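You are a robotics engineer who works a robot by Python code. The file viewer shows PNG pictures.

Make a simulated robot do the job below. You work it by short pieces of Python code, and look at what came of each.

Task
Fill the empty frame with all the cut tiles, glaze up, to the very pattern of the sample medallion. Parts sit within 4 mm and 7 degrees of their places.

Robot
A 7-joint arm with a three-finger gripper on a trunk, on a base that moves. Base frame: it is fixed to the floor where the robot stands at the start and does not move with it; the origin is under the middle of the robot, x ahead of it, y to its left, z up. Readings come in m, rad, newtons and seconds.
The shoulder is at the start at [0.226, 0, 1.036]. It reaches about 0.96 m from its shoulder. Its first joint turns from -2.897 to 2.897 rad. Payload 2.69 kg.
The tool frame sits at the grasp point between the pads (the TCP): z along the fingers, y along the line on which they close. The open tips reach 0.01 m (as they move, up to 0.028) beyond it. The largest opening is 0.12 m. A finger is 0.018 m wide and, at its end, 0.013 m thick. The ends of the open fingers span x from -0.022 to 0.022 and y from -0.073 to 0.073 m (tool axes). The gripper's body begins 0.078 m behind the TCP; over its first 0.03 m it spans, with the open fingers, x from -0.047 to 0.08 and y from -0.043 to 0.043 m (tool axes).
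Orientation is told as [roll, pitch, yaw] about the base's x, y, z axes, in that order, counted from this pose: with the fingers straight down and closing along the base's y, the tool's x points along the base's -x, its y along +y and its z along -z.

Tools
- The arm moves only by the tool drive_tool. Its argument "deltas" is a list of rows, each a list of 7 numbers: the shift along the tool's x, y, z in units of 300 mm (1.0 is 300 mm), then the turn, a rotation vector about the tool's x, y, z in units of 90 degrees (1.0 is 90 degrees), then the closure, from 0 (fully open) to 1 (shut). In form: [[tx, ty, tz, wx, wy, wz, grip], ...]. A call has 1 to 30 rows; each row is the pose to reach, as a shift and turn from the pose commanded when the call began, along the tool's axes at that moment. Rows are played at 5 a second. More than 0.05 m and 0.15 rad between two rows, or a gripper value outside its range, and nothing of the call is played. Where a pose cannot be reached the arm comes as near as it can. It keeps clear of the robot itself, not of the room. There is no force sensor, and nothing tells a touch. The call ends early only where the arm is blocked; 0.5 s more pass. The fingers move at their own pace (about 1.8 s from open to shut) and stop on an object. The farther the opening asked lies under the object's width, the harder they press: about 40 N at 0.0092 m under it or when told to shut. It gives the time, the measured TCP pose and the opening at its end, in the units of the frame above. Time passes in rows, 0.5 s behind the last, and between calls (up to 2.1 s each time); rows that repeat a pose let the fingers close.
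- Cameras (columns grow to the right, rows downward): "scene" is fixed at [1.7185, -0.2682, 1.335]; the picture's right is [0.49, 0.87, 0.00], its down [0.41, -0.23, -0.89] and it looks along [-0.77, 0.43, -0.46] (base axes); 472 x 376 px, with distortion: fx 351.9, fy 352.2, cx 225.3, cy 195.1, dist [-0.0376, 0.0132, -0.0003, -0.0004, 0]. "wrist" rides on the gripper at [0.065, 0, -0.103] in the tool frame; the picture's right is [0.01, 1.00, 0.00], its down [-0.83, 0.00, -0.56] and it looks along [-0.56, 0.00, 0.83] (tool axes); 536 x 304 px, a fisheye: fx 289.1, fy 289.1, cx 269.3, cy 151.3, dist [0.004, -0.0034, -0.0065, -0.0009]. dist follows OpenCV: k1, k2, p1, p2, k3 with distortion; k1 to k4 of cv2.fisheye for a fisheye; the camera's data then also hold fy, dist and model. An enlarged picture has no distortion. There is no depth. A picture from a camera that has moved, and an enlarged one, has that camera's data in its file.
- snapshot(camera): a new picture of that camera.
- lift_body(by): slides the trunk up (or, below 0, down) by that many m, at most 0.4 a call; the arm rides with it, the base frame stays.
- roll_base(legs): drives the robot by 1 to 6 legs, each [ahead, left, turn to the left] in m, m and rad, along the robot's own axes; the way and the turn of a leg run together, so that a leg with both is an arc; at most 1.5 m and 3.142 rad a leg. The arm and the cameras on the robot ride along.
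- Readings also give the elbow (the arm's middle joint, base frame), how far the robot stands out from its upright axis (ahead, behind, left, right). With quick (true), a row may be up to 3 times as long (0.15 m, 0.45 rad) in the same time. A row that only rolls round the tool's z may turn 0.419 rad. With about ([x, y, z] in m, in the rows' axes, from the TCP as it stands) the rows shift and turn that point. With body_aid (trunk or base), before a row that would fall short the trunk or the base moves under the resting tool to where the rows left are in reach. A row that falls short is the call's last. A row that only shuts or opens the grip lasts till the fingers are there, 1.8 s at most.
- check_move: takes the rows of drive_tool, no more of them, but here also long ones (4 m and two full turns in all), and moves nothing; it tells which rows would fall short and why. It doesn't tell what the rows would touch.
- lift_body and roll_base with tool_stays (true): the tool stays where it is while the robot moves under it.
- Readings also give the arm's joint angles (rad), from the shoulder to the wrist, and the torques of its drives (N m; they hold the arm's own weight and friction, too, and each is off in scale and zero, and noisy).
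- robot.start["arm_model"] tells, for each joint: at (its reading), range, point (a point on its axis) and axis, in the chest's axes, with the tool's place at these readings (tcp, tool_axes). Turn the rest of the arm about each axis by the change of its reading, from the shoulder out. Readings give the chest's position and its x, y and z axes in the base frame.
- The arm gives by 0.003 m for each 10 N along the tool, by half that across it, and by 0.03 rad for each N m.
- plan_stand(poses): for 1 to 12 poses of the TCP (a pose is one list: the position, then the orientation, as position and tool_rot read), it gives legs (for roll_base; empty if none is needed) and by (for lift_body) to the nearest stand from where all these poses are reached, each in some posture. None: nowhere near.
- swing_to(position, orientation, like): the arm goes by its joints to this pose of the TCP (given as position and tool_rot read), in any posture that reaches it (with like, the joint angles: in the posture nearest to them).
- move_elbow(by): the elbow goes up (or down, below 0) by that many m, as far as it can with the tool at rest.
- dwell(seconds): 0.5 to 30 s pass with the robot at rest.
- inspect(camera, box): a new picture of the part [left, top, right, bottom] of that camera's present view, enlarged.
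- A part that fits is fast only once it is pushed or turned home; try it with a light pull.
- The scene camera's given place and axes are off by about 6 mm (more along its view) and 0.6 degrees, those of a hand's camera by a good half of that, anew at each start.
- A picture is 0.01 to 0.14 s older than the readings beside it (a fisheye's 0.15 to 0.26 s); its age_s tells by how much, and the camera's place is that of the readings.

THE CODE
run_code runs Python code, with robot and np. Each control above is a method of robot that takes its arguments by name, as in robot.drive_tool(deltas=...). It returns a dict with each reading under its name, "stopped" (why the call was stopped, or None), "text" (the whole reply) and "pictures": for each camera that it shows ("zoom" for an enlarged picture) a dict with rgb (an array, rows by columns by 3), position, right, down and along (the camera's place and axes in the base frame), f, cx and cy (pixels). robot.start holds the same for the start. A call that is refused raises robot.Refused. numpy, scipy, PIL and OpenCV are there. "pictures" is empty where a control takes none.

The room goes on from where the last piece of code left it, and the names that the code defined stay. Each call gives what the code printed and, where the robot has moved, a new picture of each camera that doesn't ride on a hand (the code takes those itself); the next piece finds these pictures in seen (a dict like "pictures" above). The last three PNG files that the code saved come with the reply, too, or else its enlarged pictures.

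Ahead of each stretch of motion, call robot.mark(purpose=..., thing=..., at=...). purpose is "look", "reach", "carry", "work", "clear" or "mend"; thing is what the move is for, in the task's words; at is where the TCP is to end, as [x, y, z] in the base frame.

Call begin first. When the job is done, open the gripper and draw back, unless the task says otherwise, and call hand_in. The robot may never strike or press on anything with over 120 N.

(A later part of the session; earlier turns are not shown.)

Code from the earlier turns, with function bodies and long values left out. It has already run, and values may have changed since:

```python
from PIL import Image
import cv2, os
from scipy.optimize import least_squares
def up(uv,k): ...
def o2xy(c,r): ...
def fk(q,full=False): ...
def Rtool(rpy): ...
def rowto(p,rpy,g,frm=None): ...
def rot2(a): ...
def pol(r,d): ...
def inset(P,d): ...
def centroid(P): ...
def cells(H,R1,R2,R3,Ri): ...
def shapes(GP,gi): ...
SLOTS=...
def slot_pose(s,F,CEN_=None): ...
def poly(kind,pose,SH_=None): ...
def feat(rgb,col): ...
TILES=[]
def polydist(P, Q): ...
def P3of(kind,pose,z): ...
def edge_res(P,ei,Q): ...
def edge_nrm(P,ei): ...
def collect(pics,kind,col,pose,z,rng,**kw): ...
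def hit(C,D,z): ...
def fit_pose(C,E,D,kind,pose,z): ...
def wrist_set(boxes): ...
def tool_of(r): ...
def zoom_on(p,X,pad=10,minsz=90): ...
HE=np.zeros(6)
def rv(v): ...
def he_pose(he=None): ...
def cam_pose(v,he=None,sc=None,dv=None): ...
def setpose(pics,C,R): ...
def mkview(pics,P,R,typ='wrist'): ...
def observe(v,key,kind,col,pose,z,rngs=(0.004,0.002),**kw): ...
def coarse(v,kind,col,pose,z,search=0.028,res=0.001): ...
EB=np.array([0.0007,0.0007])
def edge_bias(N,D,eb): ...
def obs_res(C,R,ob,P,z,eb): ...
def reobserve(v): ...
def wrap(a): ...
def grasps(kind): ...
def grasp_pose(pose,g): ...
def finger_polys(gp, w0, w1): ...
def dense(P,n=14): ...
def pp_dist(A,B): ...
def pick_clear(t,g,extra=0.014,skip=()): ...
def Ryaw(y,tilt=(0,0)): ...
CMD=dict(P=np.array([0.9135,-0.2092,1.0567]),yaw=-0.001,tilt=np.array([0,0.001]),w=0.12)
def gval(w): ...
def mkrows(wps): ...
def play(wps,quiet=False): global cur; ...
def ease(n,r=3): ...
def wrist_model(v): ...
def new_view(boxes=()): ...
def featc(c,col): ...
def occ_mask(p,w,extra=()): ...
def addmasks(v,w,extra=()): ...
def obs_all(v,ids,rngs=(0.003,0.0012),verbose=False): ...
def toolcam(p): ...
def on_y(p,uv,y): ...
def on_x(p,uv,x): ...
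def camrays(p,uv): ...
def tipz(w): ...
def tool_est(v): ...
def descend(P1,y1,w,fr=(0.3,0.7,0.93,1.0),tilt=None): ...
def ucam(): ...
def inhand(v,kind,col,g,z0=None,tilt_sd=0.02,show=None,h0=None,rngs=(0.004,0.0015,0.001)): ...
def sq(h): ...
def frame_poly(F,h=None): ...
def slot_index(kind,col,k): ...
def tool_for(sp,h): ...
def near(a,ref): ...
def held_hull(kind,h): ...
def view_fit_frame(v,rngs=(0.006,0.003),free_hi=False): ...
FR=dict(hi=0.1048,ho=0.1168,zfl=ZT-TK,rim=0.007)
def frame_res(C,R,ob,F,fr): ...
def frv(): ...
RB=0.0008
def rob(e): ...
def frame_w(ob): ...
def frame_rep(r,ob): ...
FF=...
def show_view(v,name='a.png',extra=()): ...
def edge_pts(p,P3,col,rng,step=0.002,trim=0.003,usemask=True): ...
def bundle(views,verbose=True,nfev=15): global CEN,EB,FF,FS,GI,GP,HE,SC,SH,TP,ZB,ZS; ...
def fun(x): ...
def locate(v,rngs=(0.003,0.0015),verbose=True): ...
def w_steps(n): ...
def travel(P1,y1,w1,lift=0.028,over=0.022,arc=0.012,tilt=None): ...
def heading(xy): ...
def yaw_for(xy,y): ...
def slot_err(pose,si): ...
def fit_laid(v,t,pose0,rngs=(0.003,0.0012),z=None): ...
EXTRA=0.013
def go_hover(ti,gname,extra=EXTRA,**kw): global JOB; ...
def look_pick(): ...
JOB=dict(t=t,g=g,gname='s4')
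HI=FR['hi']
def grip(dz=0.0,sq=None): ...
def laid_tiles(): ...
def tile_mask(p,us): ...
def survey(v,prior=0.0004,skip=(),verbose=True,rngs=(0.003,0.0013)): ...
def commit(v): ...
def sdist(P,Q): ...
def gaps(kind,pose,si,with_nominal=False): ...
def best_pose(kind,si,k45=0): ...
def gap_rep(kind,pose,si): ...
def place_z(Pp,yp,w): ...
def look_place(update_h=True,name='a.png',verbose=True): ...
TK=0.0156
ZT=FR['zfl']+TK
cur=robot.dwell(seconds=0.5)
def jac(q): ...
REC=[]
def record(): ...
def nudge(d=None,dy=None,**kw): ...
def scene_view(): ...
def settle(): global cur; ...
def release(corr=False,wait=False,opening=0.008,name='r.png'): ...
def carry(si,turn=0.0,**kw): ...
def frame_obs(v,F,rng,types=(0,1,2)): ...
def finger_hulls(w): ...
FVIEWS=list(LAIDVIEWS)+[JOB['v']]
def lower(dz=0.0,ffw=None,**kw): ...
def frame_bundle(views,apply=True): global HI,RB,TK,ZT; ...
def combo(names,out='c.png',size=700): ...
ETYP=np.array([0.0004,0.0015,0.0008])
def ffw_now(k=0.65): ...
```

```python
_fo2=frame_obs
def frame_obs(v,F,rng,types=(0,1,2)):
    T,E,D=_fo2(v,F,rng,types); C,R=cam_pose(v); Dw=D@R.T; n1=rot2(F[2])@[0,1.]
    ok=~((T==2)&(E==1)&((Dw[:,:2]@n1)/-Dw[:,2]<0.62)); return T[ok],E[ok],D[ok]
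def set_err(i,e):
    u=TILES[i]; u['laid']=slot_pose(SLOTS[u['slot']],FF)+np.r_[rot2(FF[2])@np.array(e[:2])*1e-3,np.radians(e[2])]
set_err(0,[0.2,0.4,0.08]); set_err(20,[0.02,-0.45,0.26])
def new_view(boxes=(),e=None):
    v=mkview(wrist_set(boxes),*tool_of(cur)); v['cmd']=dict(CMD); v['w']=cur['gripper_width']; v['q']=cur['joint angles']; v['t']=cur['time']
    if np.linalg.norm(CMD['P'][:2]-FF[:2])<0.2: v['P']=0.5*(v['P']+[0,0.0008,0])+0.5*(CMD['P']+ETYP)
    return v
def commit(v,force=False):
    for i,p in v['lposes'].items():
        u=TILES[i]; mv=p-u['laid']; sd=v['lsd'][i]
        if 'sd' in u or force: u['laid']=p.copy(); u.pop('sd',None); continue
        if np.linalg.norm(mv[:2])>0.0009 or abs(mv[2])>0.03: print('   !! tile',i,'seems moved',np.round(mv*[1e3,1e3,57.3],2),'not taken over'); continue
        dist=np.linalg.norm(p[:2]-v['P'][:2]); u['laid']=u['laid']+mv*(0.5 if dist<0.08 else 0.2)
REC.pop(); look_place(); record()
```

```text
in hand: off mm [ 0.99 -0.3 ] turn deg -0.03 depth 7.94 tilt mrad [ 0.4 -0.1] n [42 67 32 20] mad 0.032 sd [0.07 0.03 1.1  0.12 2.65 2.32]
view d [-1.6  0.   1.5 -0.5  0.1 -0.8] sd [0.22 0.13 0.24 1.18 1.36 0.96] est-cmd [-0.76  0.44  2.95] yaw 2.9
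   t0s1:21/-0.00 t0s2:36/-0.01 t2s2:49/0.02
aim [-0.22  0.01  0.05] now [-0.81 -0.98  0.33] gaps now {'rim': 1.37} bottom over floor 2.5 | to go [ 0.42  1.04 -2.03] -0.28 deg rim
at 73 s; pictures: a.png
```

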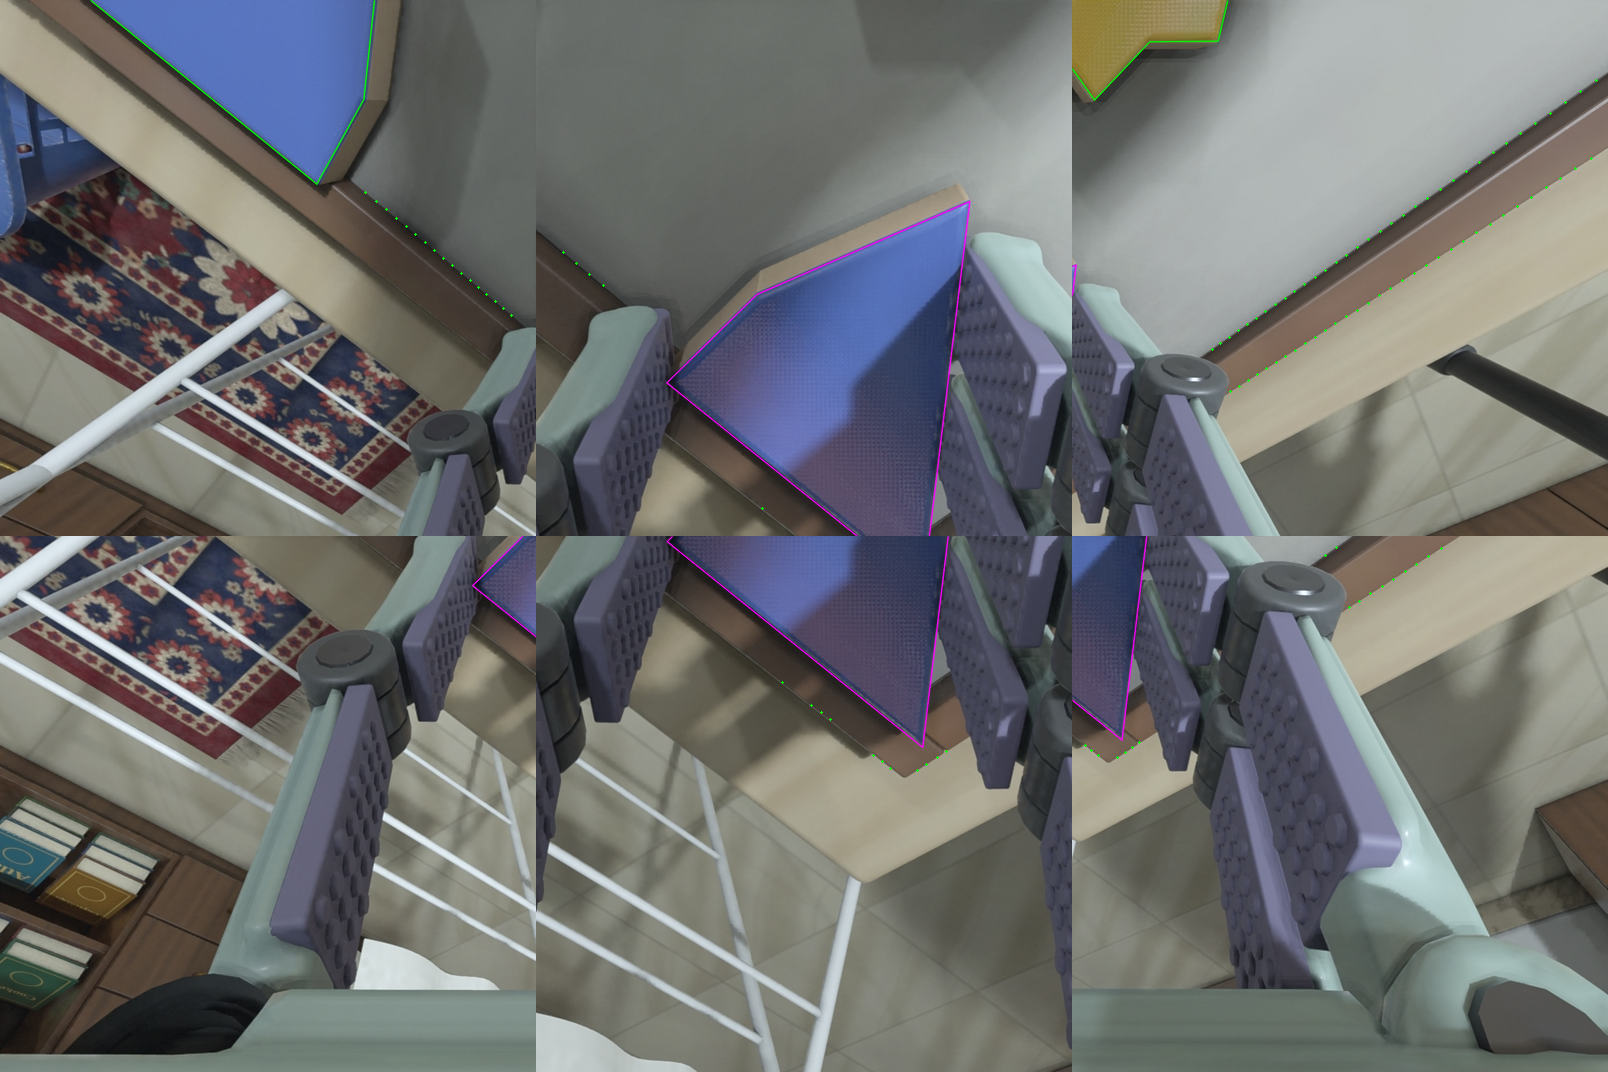

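```python
release(corr=-0.0016)
for i in (6,9,14,5,10,11,4,7):
    t=TILES[i]; print(i,t['kind'],[(n,round(np.degrees(yaw_for(t['pose'],grasp_pose(t['pose'],g)[2]))),round(pick_clear(t,g,EXTRA)[0]*1e3),pick_clear(t,g,EXTRA)[1]) for n,g in grasps(t['kind']).items()],round(np.degrees(heading(t['pose']))))
for kind,col in (('blueA','blue'),('blueB','blue'),('red','red')):
    for k in range(4):
        si=slot_index(kind,col,k)
        if any(u.get('slot')==si for u in TILES): continue
        sp=slot_pose(SLOTS[si],FF); print(kind,k,[(n,round(np.degrees(yaw_for(sp,grasp_pose(sp,g)[2]))),round(heading(sp)-yaw_for(sp,grasp_pose(sp,g)[2]),2)) for n,g in grasps(kind).items()])
```

```text
t 73.5 rows 3 pos [0.7145 0.6766 0.8231] err mm [-0.9 -0.8  1.4] rot mrad [ 1.6 -4.7  0.5] w 0.0567 q [-0.51, 1.81, -1.557, 1.511, 1.805, -1.597, -0.511] trunk [-0.531, 0.082]
view d [-1.3 -0.6  2.1  0.5  0.5  1. ] sd [0.22 0.12 0.24 1.18 1.38 0.96] est-cmd [-1.57  0.15  3.18] yaw 1.5
   t0s1:21/0.00 t0s2:35/0.01 t2s2:47/-0.01
   tile 0 err [-0.57  0.56  0.12] moved [-0.74 -0.  ] n 36 med 0.01 mad 0.02 sd [0.28 0.12]
   tile 16 err [-1.47 -0.55  0.05] moved [-1.13 -0.78] n 118 med 0.01 mad 0.04 sd [0.15 0.1 ]
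LAID 16 err [-1.47 -0.55  0.05] shift at release [-1.13 -0.78 -0.  ] gaps {'rim': 0.81}
6 blueA [('diag', 68, 21, 8), ('outer', -67, 12, 8)] 51
9 blueA [('diag', 163, 26, 14), ('outer', 28, 14, 13)] 56
14 blueA [('diag', 155, 3, 9), ('outer', 20, 7, 9)] 58
5 blueB [('diag', -20, -4, 4), ('outer', 115, -4, 4)] 44
10 blueB [('diag', -23, -4, 11), ('outer', 112, 8, 11)] 40
11 blueB [('diag', 149, 1, 10), ('outer', -76, 12, 10)] 30
4 red [('apex', 110, 18, 10), ('parL', 200, 7, 3), ('parR', 20, 4, 5)] 38
7 red [('apex', -52, 18, 2), ('parL', 38, -1, 11), ('parR', -142, 11, 11)] 16
blueA 0 [('diag', 56, np.float64(0.73)), ('outer', -79, np.float64(3.09))]
blueA 2 [('diag', 236, np.float64(-1.87)), ('outer', 101, np.float64(0.48))]
blueA 3 [('diag', -34, np.float64(2.42)), ('outer', 191, np.float64(-1.5))]
blueB 0 [('diag', 146, np.float64(-0.78)), ('outer', 281, np.float64(-3.14))]
blueB 2 [('diag', -34, np.float64(2.77)), ('outer', 101, np.float64(0.41))]
blueB 3 [('diag', 56, np.float64(1.19)), ('outer', 191, np.float64(-1.16))]
red 1 [('apex', 11, np.float64(1.73)), ('parL', 101, np.float64(0.16)), ('parR', 281, np.float64(-2.99))]
red 2 [('apex', 101, np.float64(0.47)), ('parL', 191, np.float64(-1.1)), ('parR', 11, np.float64(2.04))]
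at 74 s; pictures: scene, r.png
```

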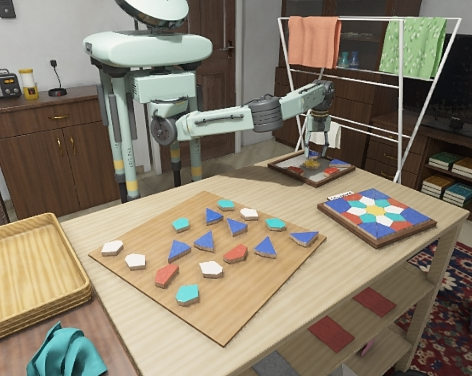

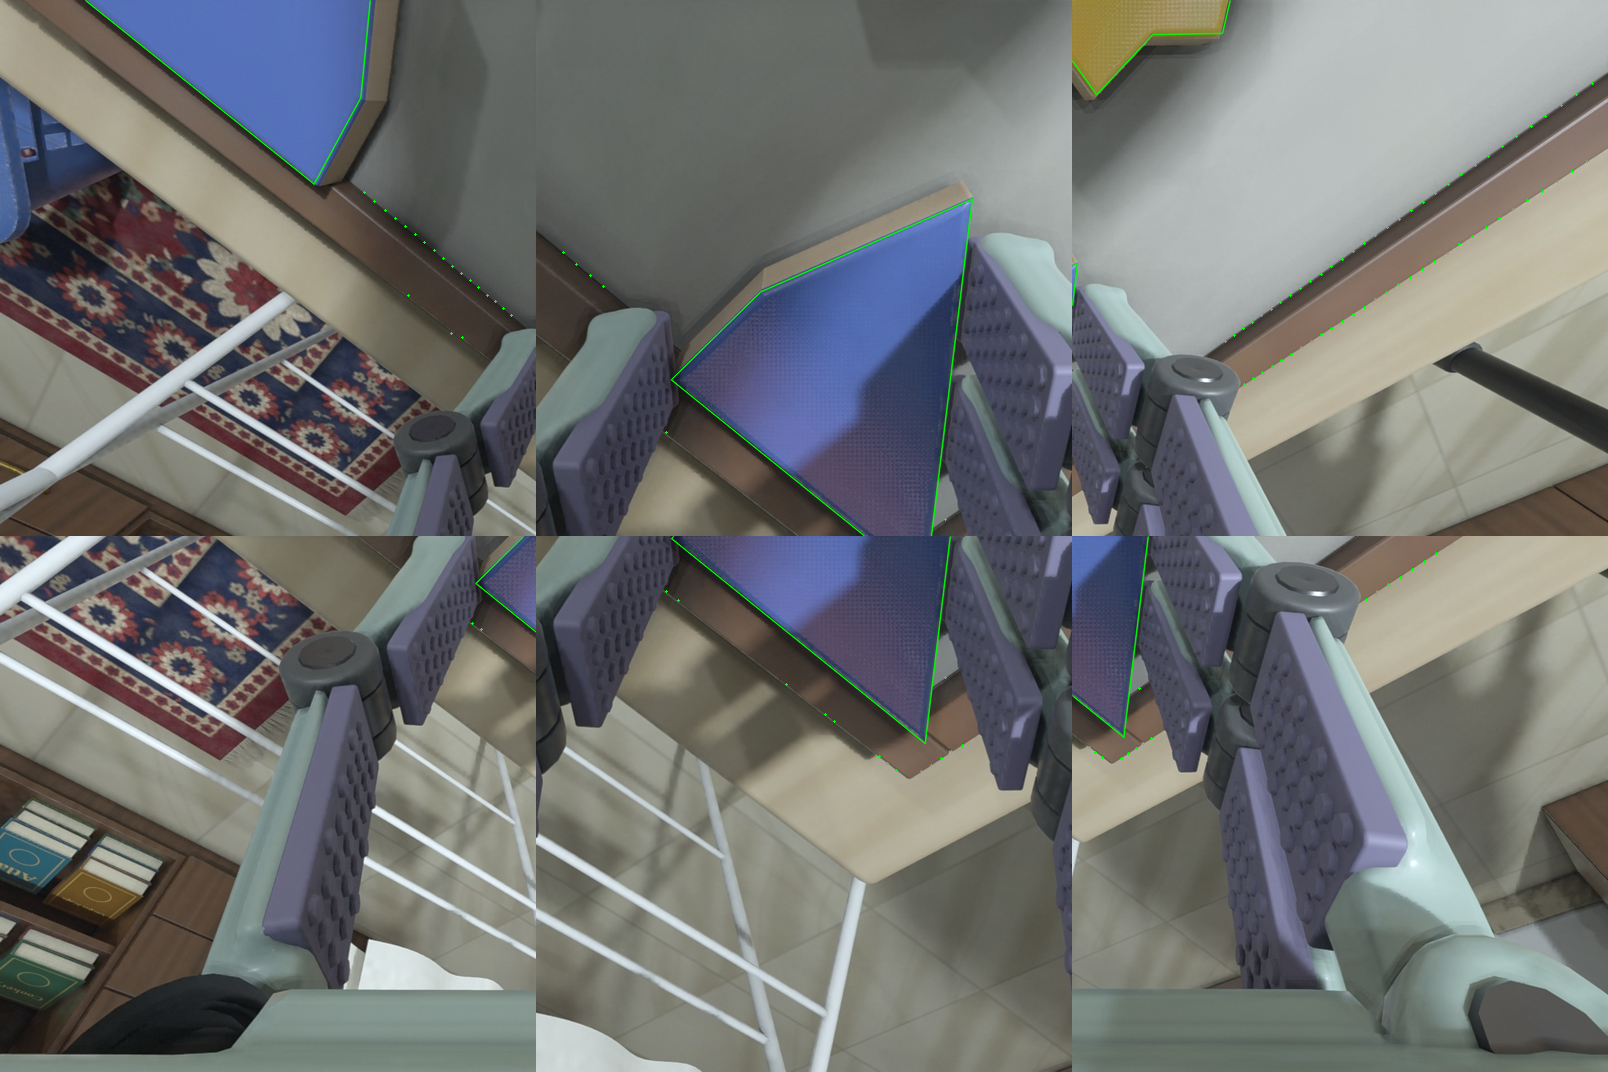

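```python
def adjacent(si):
    P=poly(SLOTS[si][0],slot_pose(SLOTS[si],FF)); return {j for j,s in enumerate(SLOTS) if j!=si and pp_dist(P,poly(s[0],slot_pose(s,FF)))<0.003}
ADJ={i:adjacent(i) for i in range(21)}
def survey(v,loose=None,verbose=True,rngs=(0.003,0.0013)):
    if loose is None: loose=ADJ[JOB['si']] if JOB.get('down') else ()
    us=laid_tiles(); poses={u['id']:u['laid'].copy() for u in us}
    for rng in rngs:
        C,R=cam_pose(v); setpose(v['pics'],C,R)
        for p in v['pics']: p['tmask']=tile_mask(p,us)
        ob=frame_obs(v,FF,rng); obs={}
        for u in us:
            E,D=collect(v['pics'],u['kind'],u['col'],poses[u['id']],ZT,min(rng,0.002) if len(us)<8 else rng*0.6,step=0.002,trim=0.0025)
            if len(E)>=6: obs[u['id']]=(u['kind'],E,D@R)
        ids=list(obs)
        def parts(x):
            C,R=cam_pose(v,dv=x[:6]); out=[x[:6]/np.r_[[0.0012]*3,[0.0015]*3]]
            if len(ob[0]): r,t=frame_res(C,R,ob,FF,frv()); out.append(rob(r/(0.00005+t*0.0003))*frame_w(ob))
            for k,i in enumerate(ids):
                u=TILES[i]; dx=x[6+3*k:9+3*k]; r,tt=obs_res(C,R,obs[i],poly(u['kind'],u['laid']+dx),ZT,EB)
                pr=u.get('sd',0.0004 if u['slot'] in loose else 0.0002); e=dx/[pr,pr,pr/0.035]
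                out.append(np.r_[rob(r/(0.00006+tt*0.0004))*np.sqrt(min(1,10/len(r))),rob(e) if u['slot'] in loose else e])
            return out
        x0=np.r_[v['d'],np.concatenate([poses[i]-TILES[i]['laid'] for i in ids]+[np.zeros(0)])]
        o=parts(x0); st=np.cumsum([0]+[len(a) for a in o]); off=len(o)-len(ids)
        fun=lambda x:np.concatenate(parts(x))
        def jacf(x):
            f=fun(x); J=np.zeros((len(f),len(x)))
            for j in range(6): xx=x.copy(); xx[j]+=1e-7; J[:,j]=(fun(xx)-f)/1e-7
            for j in range(3):
                xx=x.copy(); xx[6+j::3]+=1e-7; d=(fun(xx)-f)/1e-7
                for k in range(len(ids)): J[st[off+k]:st[off+k+1],6+3*k+j]=d[st[off+k]:st[off+k+1]]
            return J
        s=least_squares(fun,x0,jac=jacf,x_scale=0.001,max_nfev=30); v['d']=s.x[:6]
        for k,i in enumerate(ids): poses[i]=TILES[i]['laid']+s.x[6+3*k:9+3*k]
    sd=np.sqrt(np.diag(np.linalg.inv(s.jac.T@s.jac))); C,R=cam_pose(v); setpose(v['pics'],C,R); v['obs'][('f',0)]=ob; v['lobs']=obs; v['lposes']={i:poses[i] for i in ids}
    Pe,Re,ye=tool_est(v)
    if verbose:
        print('view d',np.round(v['d']*1e3,1),'sd',np.round(sd[:3]*1e3,2),'est-cmd',np.round((Pe-v['cmd']['P'])*1e3,2),'yaw %.1f'%(1e3*wrap(ye-v['cmd']['yaw'])),'tiles seen',ids)
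        if len(ob[0]): print('  ',frame_rep(frame_res(C,R,ob,FF,frv())[0],ob))
        for k,i in enumerate(ids):
            r,_=obs_res(C,R,obs[i],poly(TILES[i]['kind'],poses[i]),ZT,EB); mv=poses[i]-TILES[i]['laid']
            if verbose>1 or np.linalg.norm(mv[:2])>0.0004 or abs(mv[2])>0.012 or abs(np.median(r))>0.00015 or 'sd' in TILES[i]:
                print('   tile',i,'err',np.round(slot_err(poses[i],TILES[i]['slot']),2),'moved',np.round(mv[:2]*1e3,2),'n',len(r),'med %.2f mad %.2f'%(np.median(r)*1e3,np.median(np.abs(r))*1e3),'sd',np.round(sd[6+3*k:8+3*k]*1e3,2))
    v['lsd']={i:sd[6+3*k:9+3*k] for k,i in enumerate(ids)}
    return v
set_err(0,[0.2,0.4,0.08]); TILES[16]['sd']=0.001
v=JOB['vr']; survey(v,verbose=2); commit(v)
go_hover(9,'diag')
def scene_check(verbose=True):
    vs=scene_view(); out={}
    for u in laid_tiles():
        r=fit_laid(vs,u,u['laid'],rngs=(0.002,0.0012))
        if r: out[u['id']]=r[0]
        if r and verbose: print('scene',u['id'],np.round(slot_err(r[0],u['slot']),2),'map',np.round(slot_err(u['laid'],u['slot']),2),r[2].sum(),'med %.2f'%(r[3]*1e3))
    return vs
vs=scene_check()
```

```text
view d [-0.9 -0.8  2.5  0.7  0.2  0.5] sd [0.13 0.11 0.14] est-cmd [-1.16  0.01  3.64] yaw 1.0 tiles seen [0, 16, 20]
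   t0s1:21/-0.04 t0s2:32/-0.00 t2s2:47/0.02
   tile 0 err [-0.01  0.53  0.07] moved [-0.23  0.09] n 36 med 0.02 mad 0.02 sd [0.15 0.1 ]
   tile 16 err [-1.23 -0.58  0.22] moved [0.24 0.02] n 120 med 0.05 mad 0.06 sd [0.12 0.1 ]
   tile 20 err [ 0.06 -0.37  0.4 ] moved [0.01 0.07] n 9 med -0.01 mad 0.03 sd [0.12 0.14]
tile 9 blue clear (0.026411677785841355, 14) yaw 145 -> 163 q7 -1.87
t 77.8 rows 20 pos [1.0196 0.1435 0.8484] err mm [ 1.   1.6 -0.4] rot mrad [ 2.2  0.4 -2.2] w 0.0618 q [0.939, 1.716, -1.34, 1.874, 1.784, -1.742, -1.873] trunk [-0.531, 0.082]
seen [8, 9, 10, 13, 14, 15, 18] view d [-0.6 -0.7  0.9 -1.7 -0.5  0.5] est-cmd [0.3 0.9 0.5] tile d [ 0.   0.4 -0. ] n [50 51 15  9] mad 0.030 | to go [ -0.3  -0.6 -26.5] 0.10 deg
scene 0 [-0.55  0.3   0.15] map [0.16 0.43 0.08] 147 med -0.11
scene 1 [ 1.05 -0.21 -0.25] map [ 0.94 -0.54 -0.06] 211 med -0.15
scene 16 [-1.96 -1.08 -0.03] map [-1.23 -0.58  0.22] 153 med -0.05
scene 19 [-0.06 -0.22 -0.13] map [ 0.27 -0.07  0.52] 135 med -0.12
scene 20 [-0.3  -0.28  0.26] map [ 0.04 -0.42  0.32] 169 med -0.25
at 78 s; pictures: scene, p.png
```

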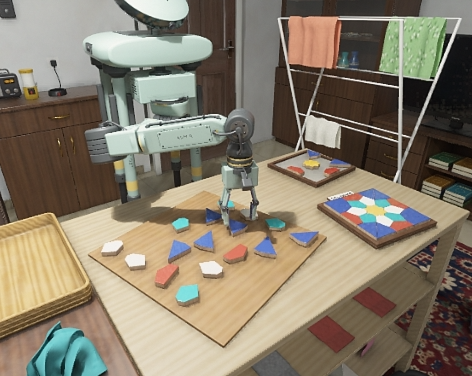

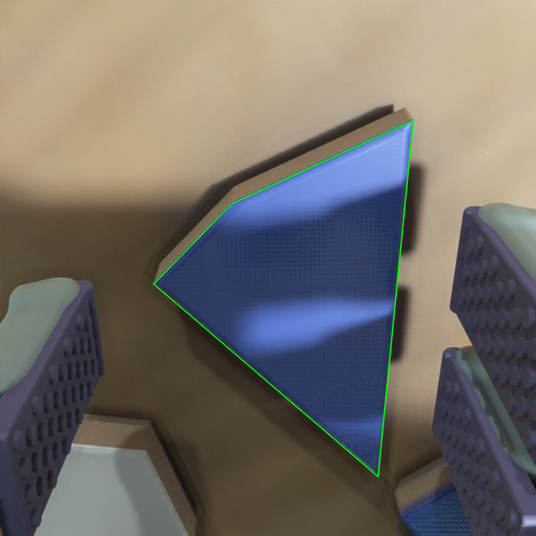

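```python
def check_grip():
    dp=JOB['h'][3]+tipz(cur['gripper_width'])
    assert 0.0035<dp<0.0095 and abs(cur['gripper_width']-JOB['g'][2])<0.002,(dp,cur['gripper_width'])
    assert np.linalg.norm(JOB['h'][:2]+rot2(np.pi/2-JOB['g'][1])@JOB['g'][0])<0.004
    os.remove('h.png')
_lower=lower
def lower(*a,**k):
    JOB['down']=True; _lower(*a,**k)
OFF=np.array([-0.0003,0.001,0.001])
grip(dz=0.0015); check_grip()
carry(slot_index('blueA','blue',2))
```

```text
t 79.5 rows 5 pos [1.0186 0.1436 0.8241] err mm [0.2 2.3 0.4] rot mrad [2.5 1.3 5.1] w 0.0491 q [0.946, 1.688, -1.384, 1.897, 1.745, -1.707, -1.878] trunk [-0.531, 0.082]
width expected 0.0490
in hand: off mm [ 0.11 -0.22] turn deg -0.22 depth 6.42 tilt mrad [ 0.6 -0.7] n [64 56 32 20] mad 0.030 sd [0.08 0.03 1.16 0.14 2.7  2.29]
slot 14 ('blueA', 'blue') aim [ 0.   -0.22  0.  ] {'rim': 1.43} yaw 163 -> 236 q7 -1.88 (np.float64(0.8252715488504934), 'floor')
t 83.2 rows 17 pos [0.7053 0.5336 0.8433] err mm [ 0.  -0.7 -1. ] rot mrad [-2.2  0.3 -2.3] w 0.0491 q [-0.152, 1.831, -1.396, 2.019, 1.881, -1.611, -1.911] trunk [-0.531, 0.082]
in hand: off mm [ 0.35 -0.28] turn deg -0.18 depth 6.15 tilt mrad [-1.3  3.4] n [64 63 32 20] mad 0.038 sd [0.08 0.03 1.04 0.13 2.7  2.28]
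view d [-0.2 -1.3 -0.2 -0.1 -0.   0.4] sd [0.15 0.18 0.18] est-cmd [-0.02 -0.5  -0.25] yaw -2.0 tiles seen [1, 20]
   t0s2:38/-0.07 t2s2:21/0.06 t2s3:39/-0.03
aim [ 0.   -0.22  0.  ] now [-0.14 -1.86 -0.09] gaps now {'rim': 0.46} bottom over floor 18.6 | to go [ -0.17   1.63 -18.62] 0.09 deg floor
at 84 s; pictures: scene, a.png
```

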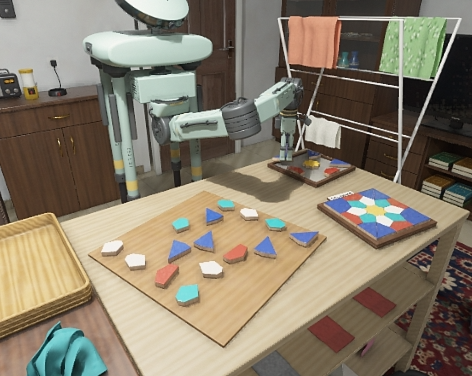

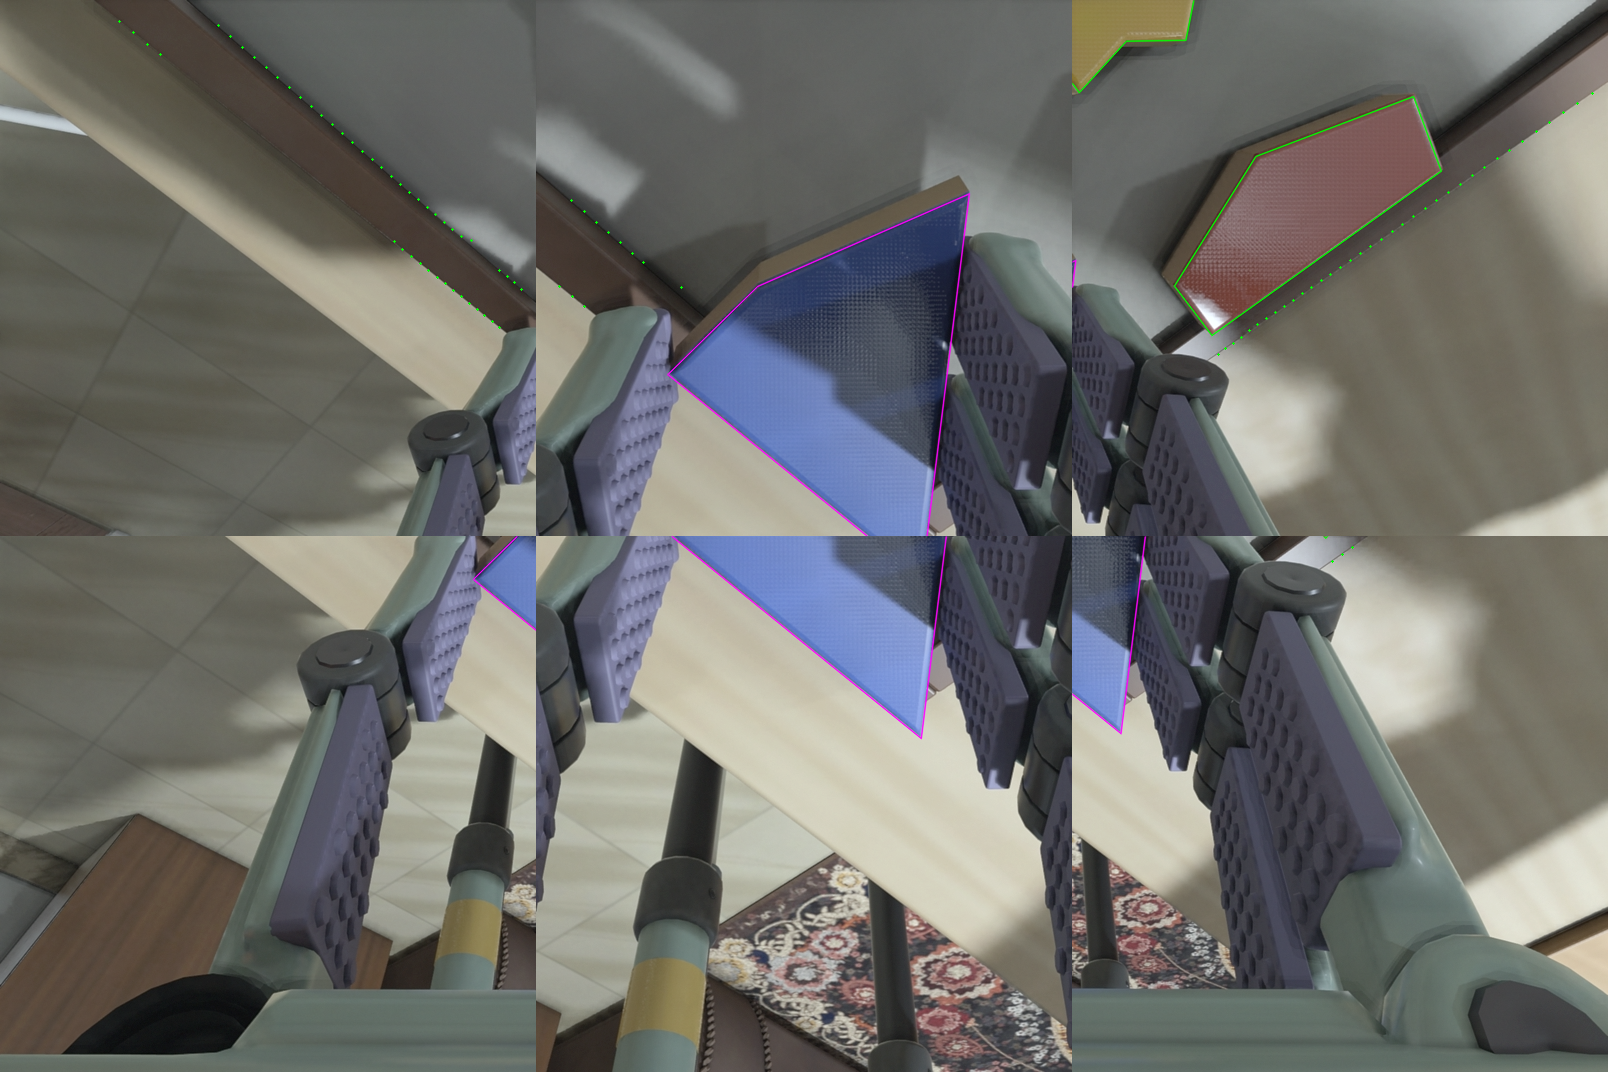

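```python
lower(dz=0.0006,ffw=np.array([0.0005,0.0008,0.0003]))
```

```text
t 84.8 rows 4 pos [0.7053 0.5344 0.8257] err mm [ 0.7 -0.8 -0.2] rot mrad [-1.1  1.9  4.1] w 0.0491 q [-0.157, 1.805, -1.426, 2.032, 1.845, -1.593, -1.911] trunk [-0.531, 0.082]
in hand: off mm [ 0.21 -0.21] turn deg -0.17 depth 6.23 tilt mrad [1.  0.2] n [65 62 32 20] mad 0.051 sd [0.08 0.03 1.24 0.14 2.74 2.31]
view d [ 0.2 -0.8  0.2  1.4 -1.9  0.1] sd [0.11 0.14 0.16] est-cmd [ 0.86 -0.09  0.52] yaw 4.2 tiles seen [1, 20]
   t0s2:35/-0.05 t2s2:57/0.04 t2s3:46/0.01
aim [ 0.   -0.22  0.  ] now [ 0.37 -0.58  0.37] gaps now {'rim': 1.59} bottom over floor 1.0 | to go [-0.38  0.31 -1.04] -0.37 deg floor
dq [ -5. -28. -30.  13. -36.  18.  -2.] de [0.89 0.41 0.77 3.78 1.48 6.18]
at 85 s; pictures: scene, a.png
```

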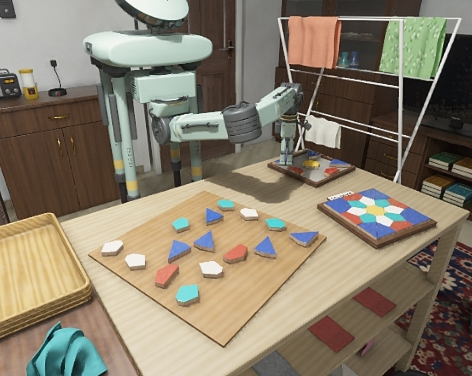

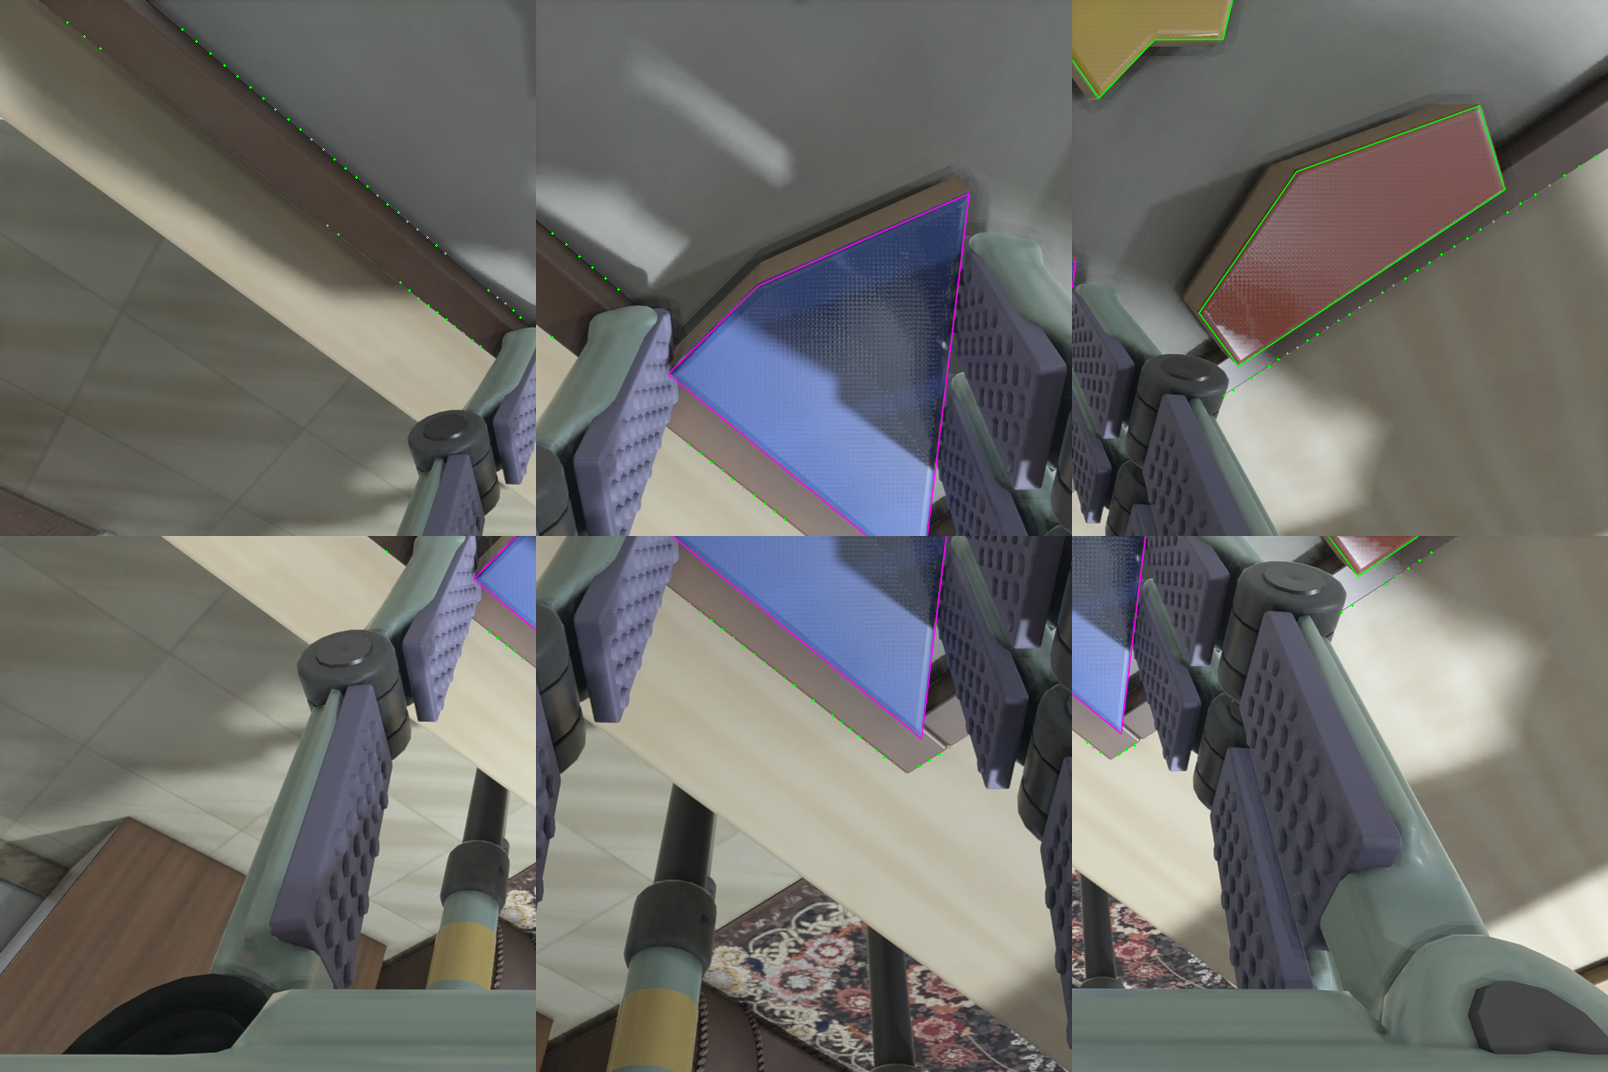

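```python
release()
go_hover(4,'apex')
BOXH=[170,35,370,235]
grip(dz=0.001)
```

```text
t 85.9 rows 1 pos [0.7057 0.5342 0.8257] err mm [ 1.1 -1.  -0.2] rot mrad [0.  3.6 4.1] w 0.0566 q [-0.157, 1.803, -1.426, 2.032, 1.845, -1.593, -1.913] trunk [-0.531, 0.082]
view d [ 0.  -0.9 -0.2  1.3 -2.2  0.1] sd [0.1  0.13 0.14] est-cmd [ 0.78 -0.26  0.07] yaw 4.2 tiles seen [1, 9, 20]
   t0s2:35/-0.04 t2s2:58/0.03 t2s3:47/-0.05
   tile 9 err [-0.01 -0.82  0.48] moved [-0.33 -0.3 ] n 162 med 0.06 mad 0.07 sd [0.08 0.12]
LAID 9 err [-0.01 -0.82  0.48] shift at release [-0.33 -0.3   0.1 ] gaps {'rim': 1.21}
tile 4 red clear (0.01805278580008507, 10) yaw 236 -> 110 q7 -1.26
t 90.7 rows 22 pos [1.1227 0.0779 0.8502] err mm [ 2.4 -0.6  1. ] rot mrad [ 0.7 -1.9 -1.3] w 0.0507 q [0.848, 1.812, -1.499, 1.447, 1.801, -1.669, -1.292] trunk [-0.531, 0.082]
seen [4, 5, 8, 10, 14] view d [-0.3 -0.6 -0.7 -1.2  0.4  0. ] est-cmd [ 2.1 -1.3  0.3] tile d [-0.1  0.4  0.3] n [25 18 39  9 16] mad 0.046 | to go [ -2.2   1.7 -26.3] 0.09 deg
t 92.3 rows 5 pos [1.1201 0.0817 0.8242] err mm [2.1 1.5 0.3] rot mrad [ 0.7 -1.9 -0.9] w 0.0381 q [0.857, 1.773, -1.515, 1.487, 1.768, -1.641, -1.269] trunk [-0.531, 0.082]
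width expected 0.0378
in hand: off mm [-1.28 -0.14] turn deg -0.05 depth 6.13 tilt mrad [-1.4  0.1] n [28 19 62 19 33] mad 0.091 sd [0.06 0.03 1.69 0.15 2.83 2.46]
at 92 s; pictures: scene, r.png, p.png, h.png
```

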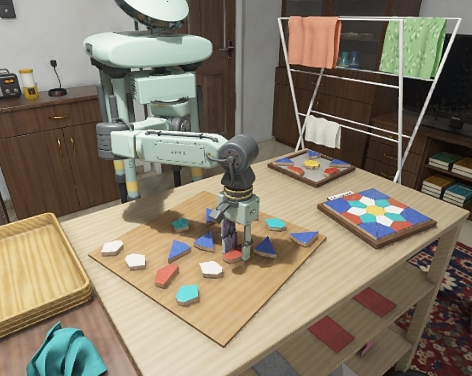

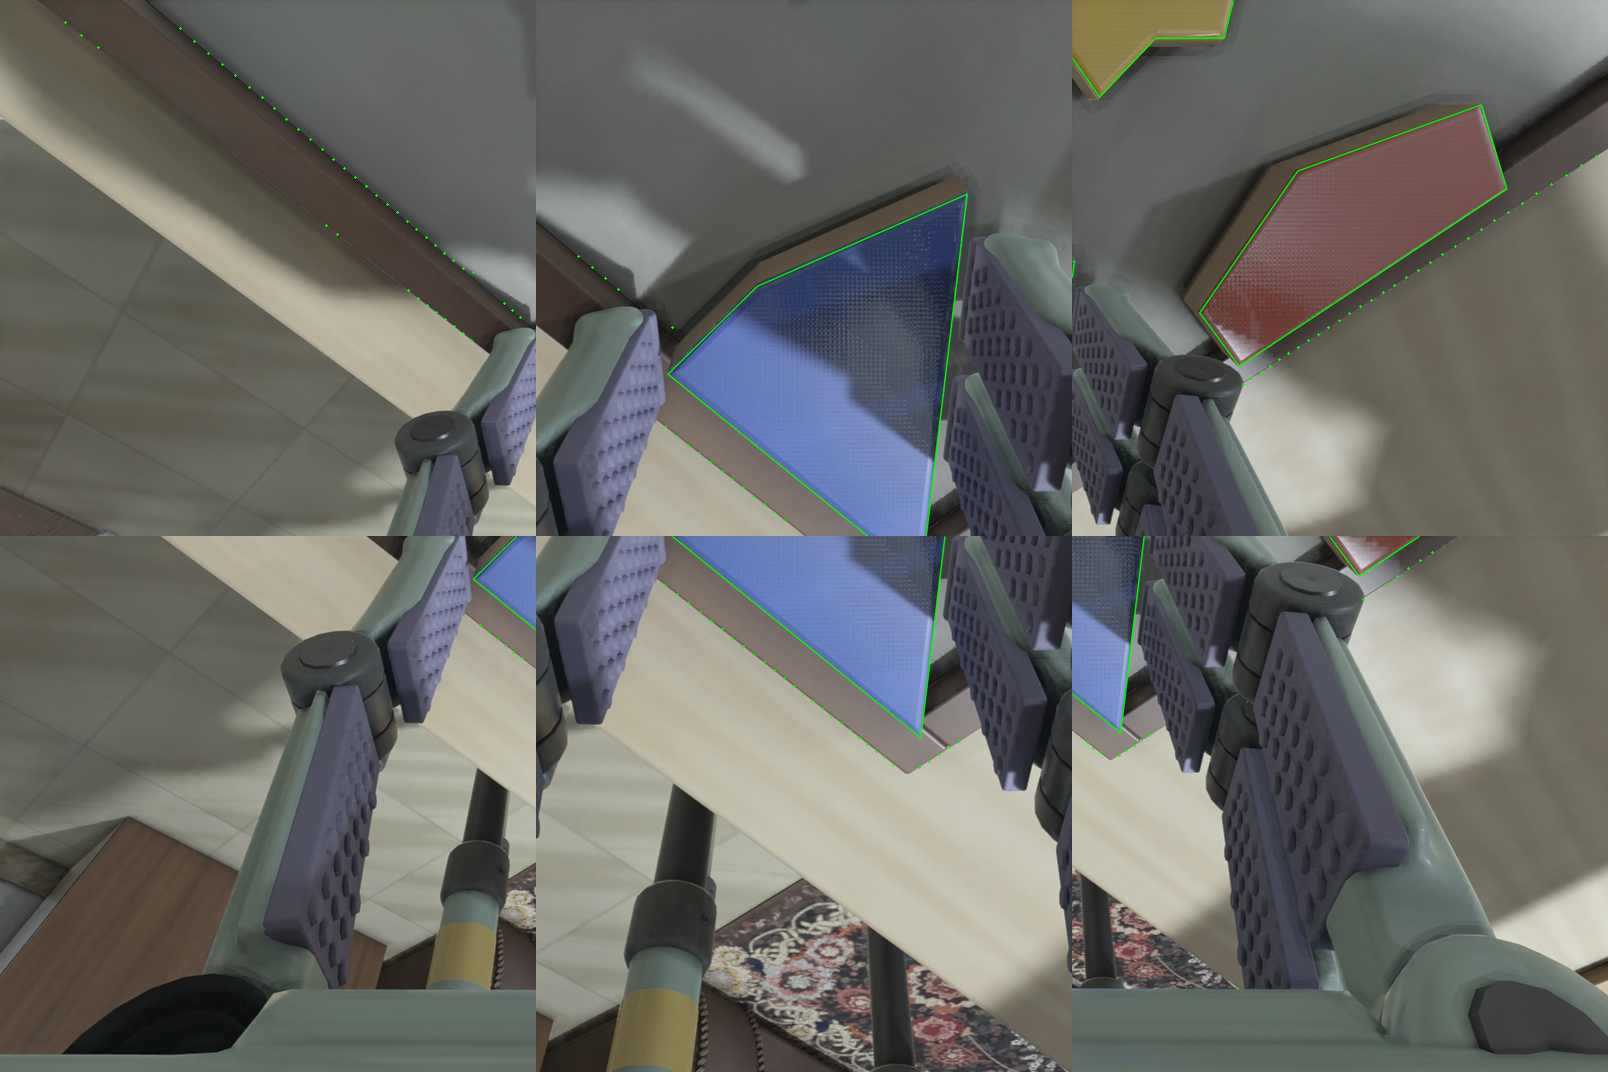

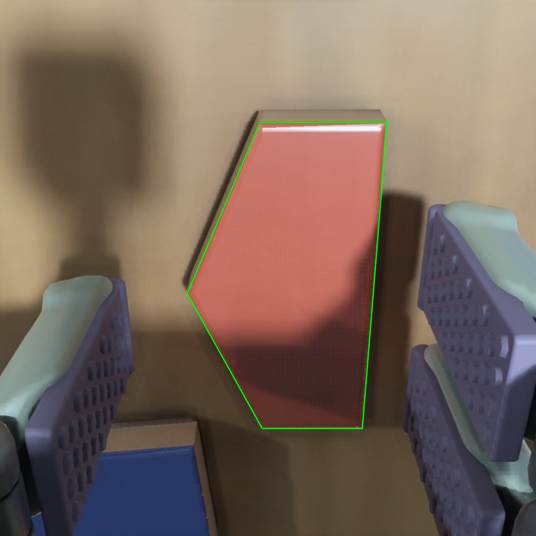

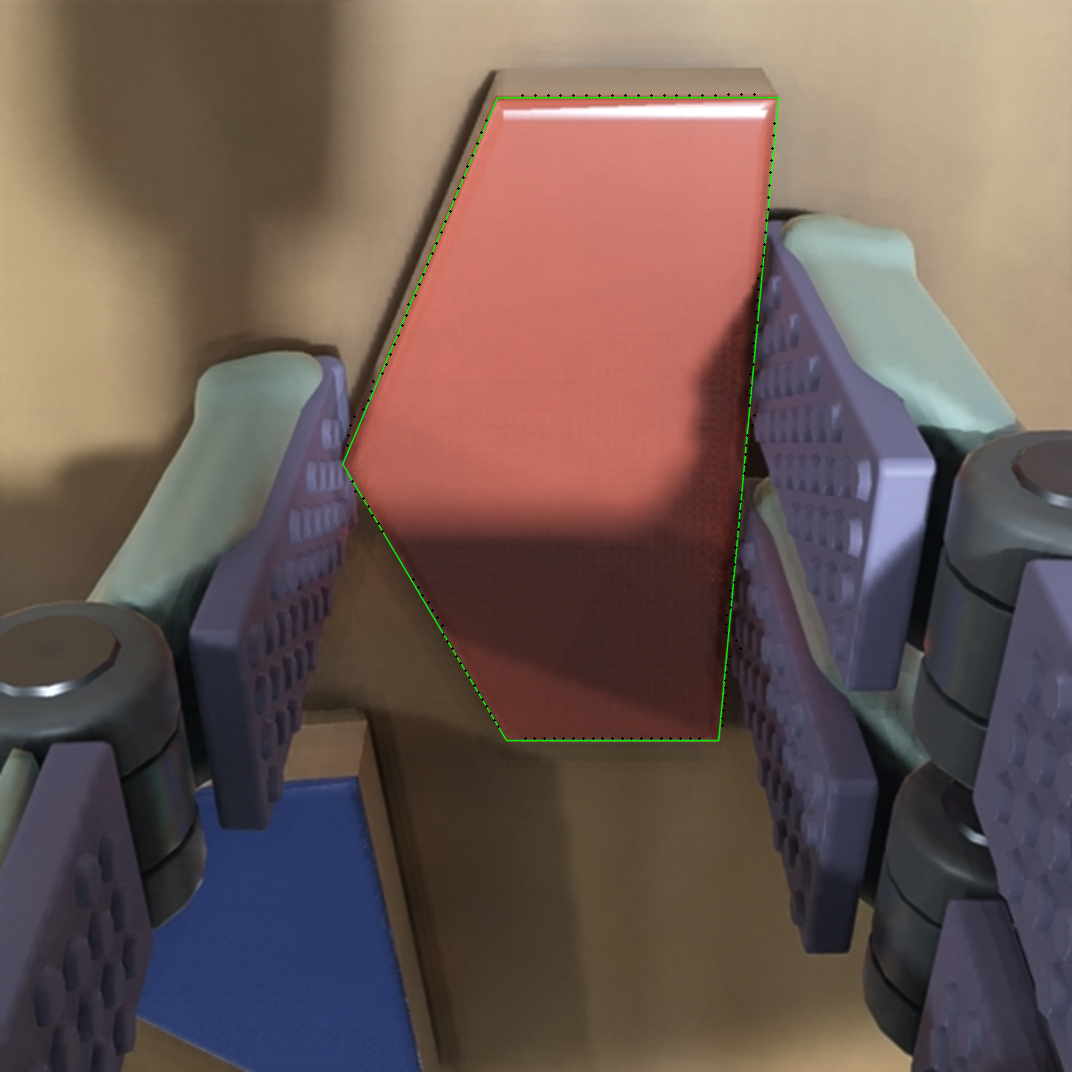

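```python
check_grip(); OFF=np.array([-0.0005,0.0005,0.0005])
carry(slot_index('red','red',2))
```

```text
slot 13 ('red', 'red') aim [-0.07 -0.09  0.  ] {'rim': 1.35, 14: 1.92} yaw 110 -> 101 q7 0.46 (np.float64(0.8260078886533401), 'floor')
t 96.5 rows 20 pos [0.6964 0.5861 0.846 ] err mm [-0.5 -1.2  0.5] rot mrad [ 4.3 -1.2  4.7] w 0.0381 q [-0.298, 1.864, -1.457, 1.855, 1.88, -1.595, 0.415] trunk [-0.531, 0.082]
in hand: off mm [-1.36 -0.26] turn deg -0.00 depth 6.49 tilt mrad [-0.9  2.4] n [33 19 62 19 33] mad 0.030 sd [0.06 0.02 1.5  0.13 2.8  2.41]
view d [-1.4 -0.6  0.3 -1.  -1.3 -1.7] sd [0.07 0.12 0.12] est-cmd [-1.31 -0.08  0.97] yaw 3.1 tiles seen [0, 1, 9, 16, 19, 20]
   t0s0:34/0.03 t0s1:2/-0.06 t0s2:25/1.15 t2s0:30/-0.03 t2s1:63/0.03 t2s2:50/-0.05
   tile 16 err [-1.69 -0.59  0.16] moved [-0.45 -0.09] n 77 med 0.12 mad 0.12 sd [0.15 0.11]
   tile 19 err [ 0.52 -0.1   0.5 ] moved [0.25 0.01] n 69 med -0.19 mad 0.19 sd [0.13 0.14]
aim [-0.05 -0.11  0.01] now [-0.85 -0.51  0.2 ] gaps now {'rim': 0.46, 14: 1.53} bottom over floor 20.6 | to go [  0.72   0.53 -20.65] -0.20 deg floor
at 97 s; pictures: scene, a.png
```

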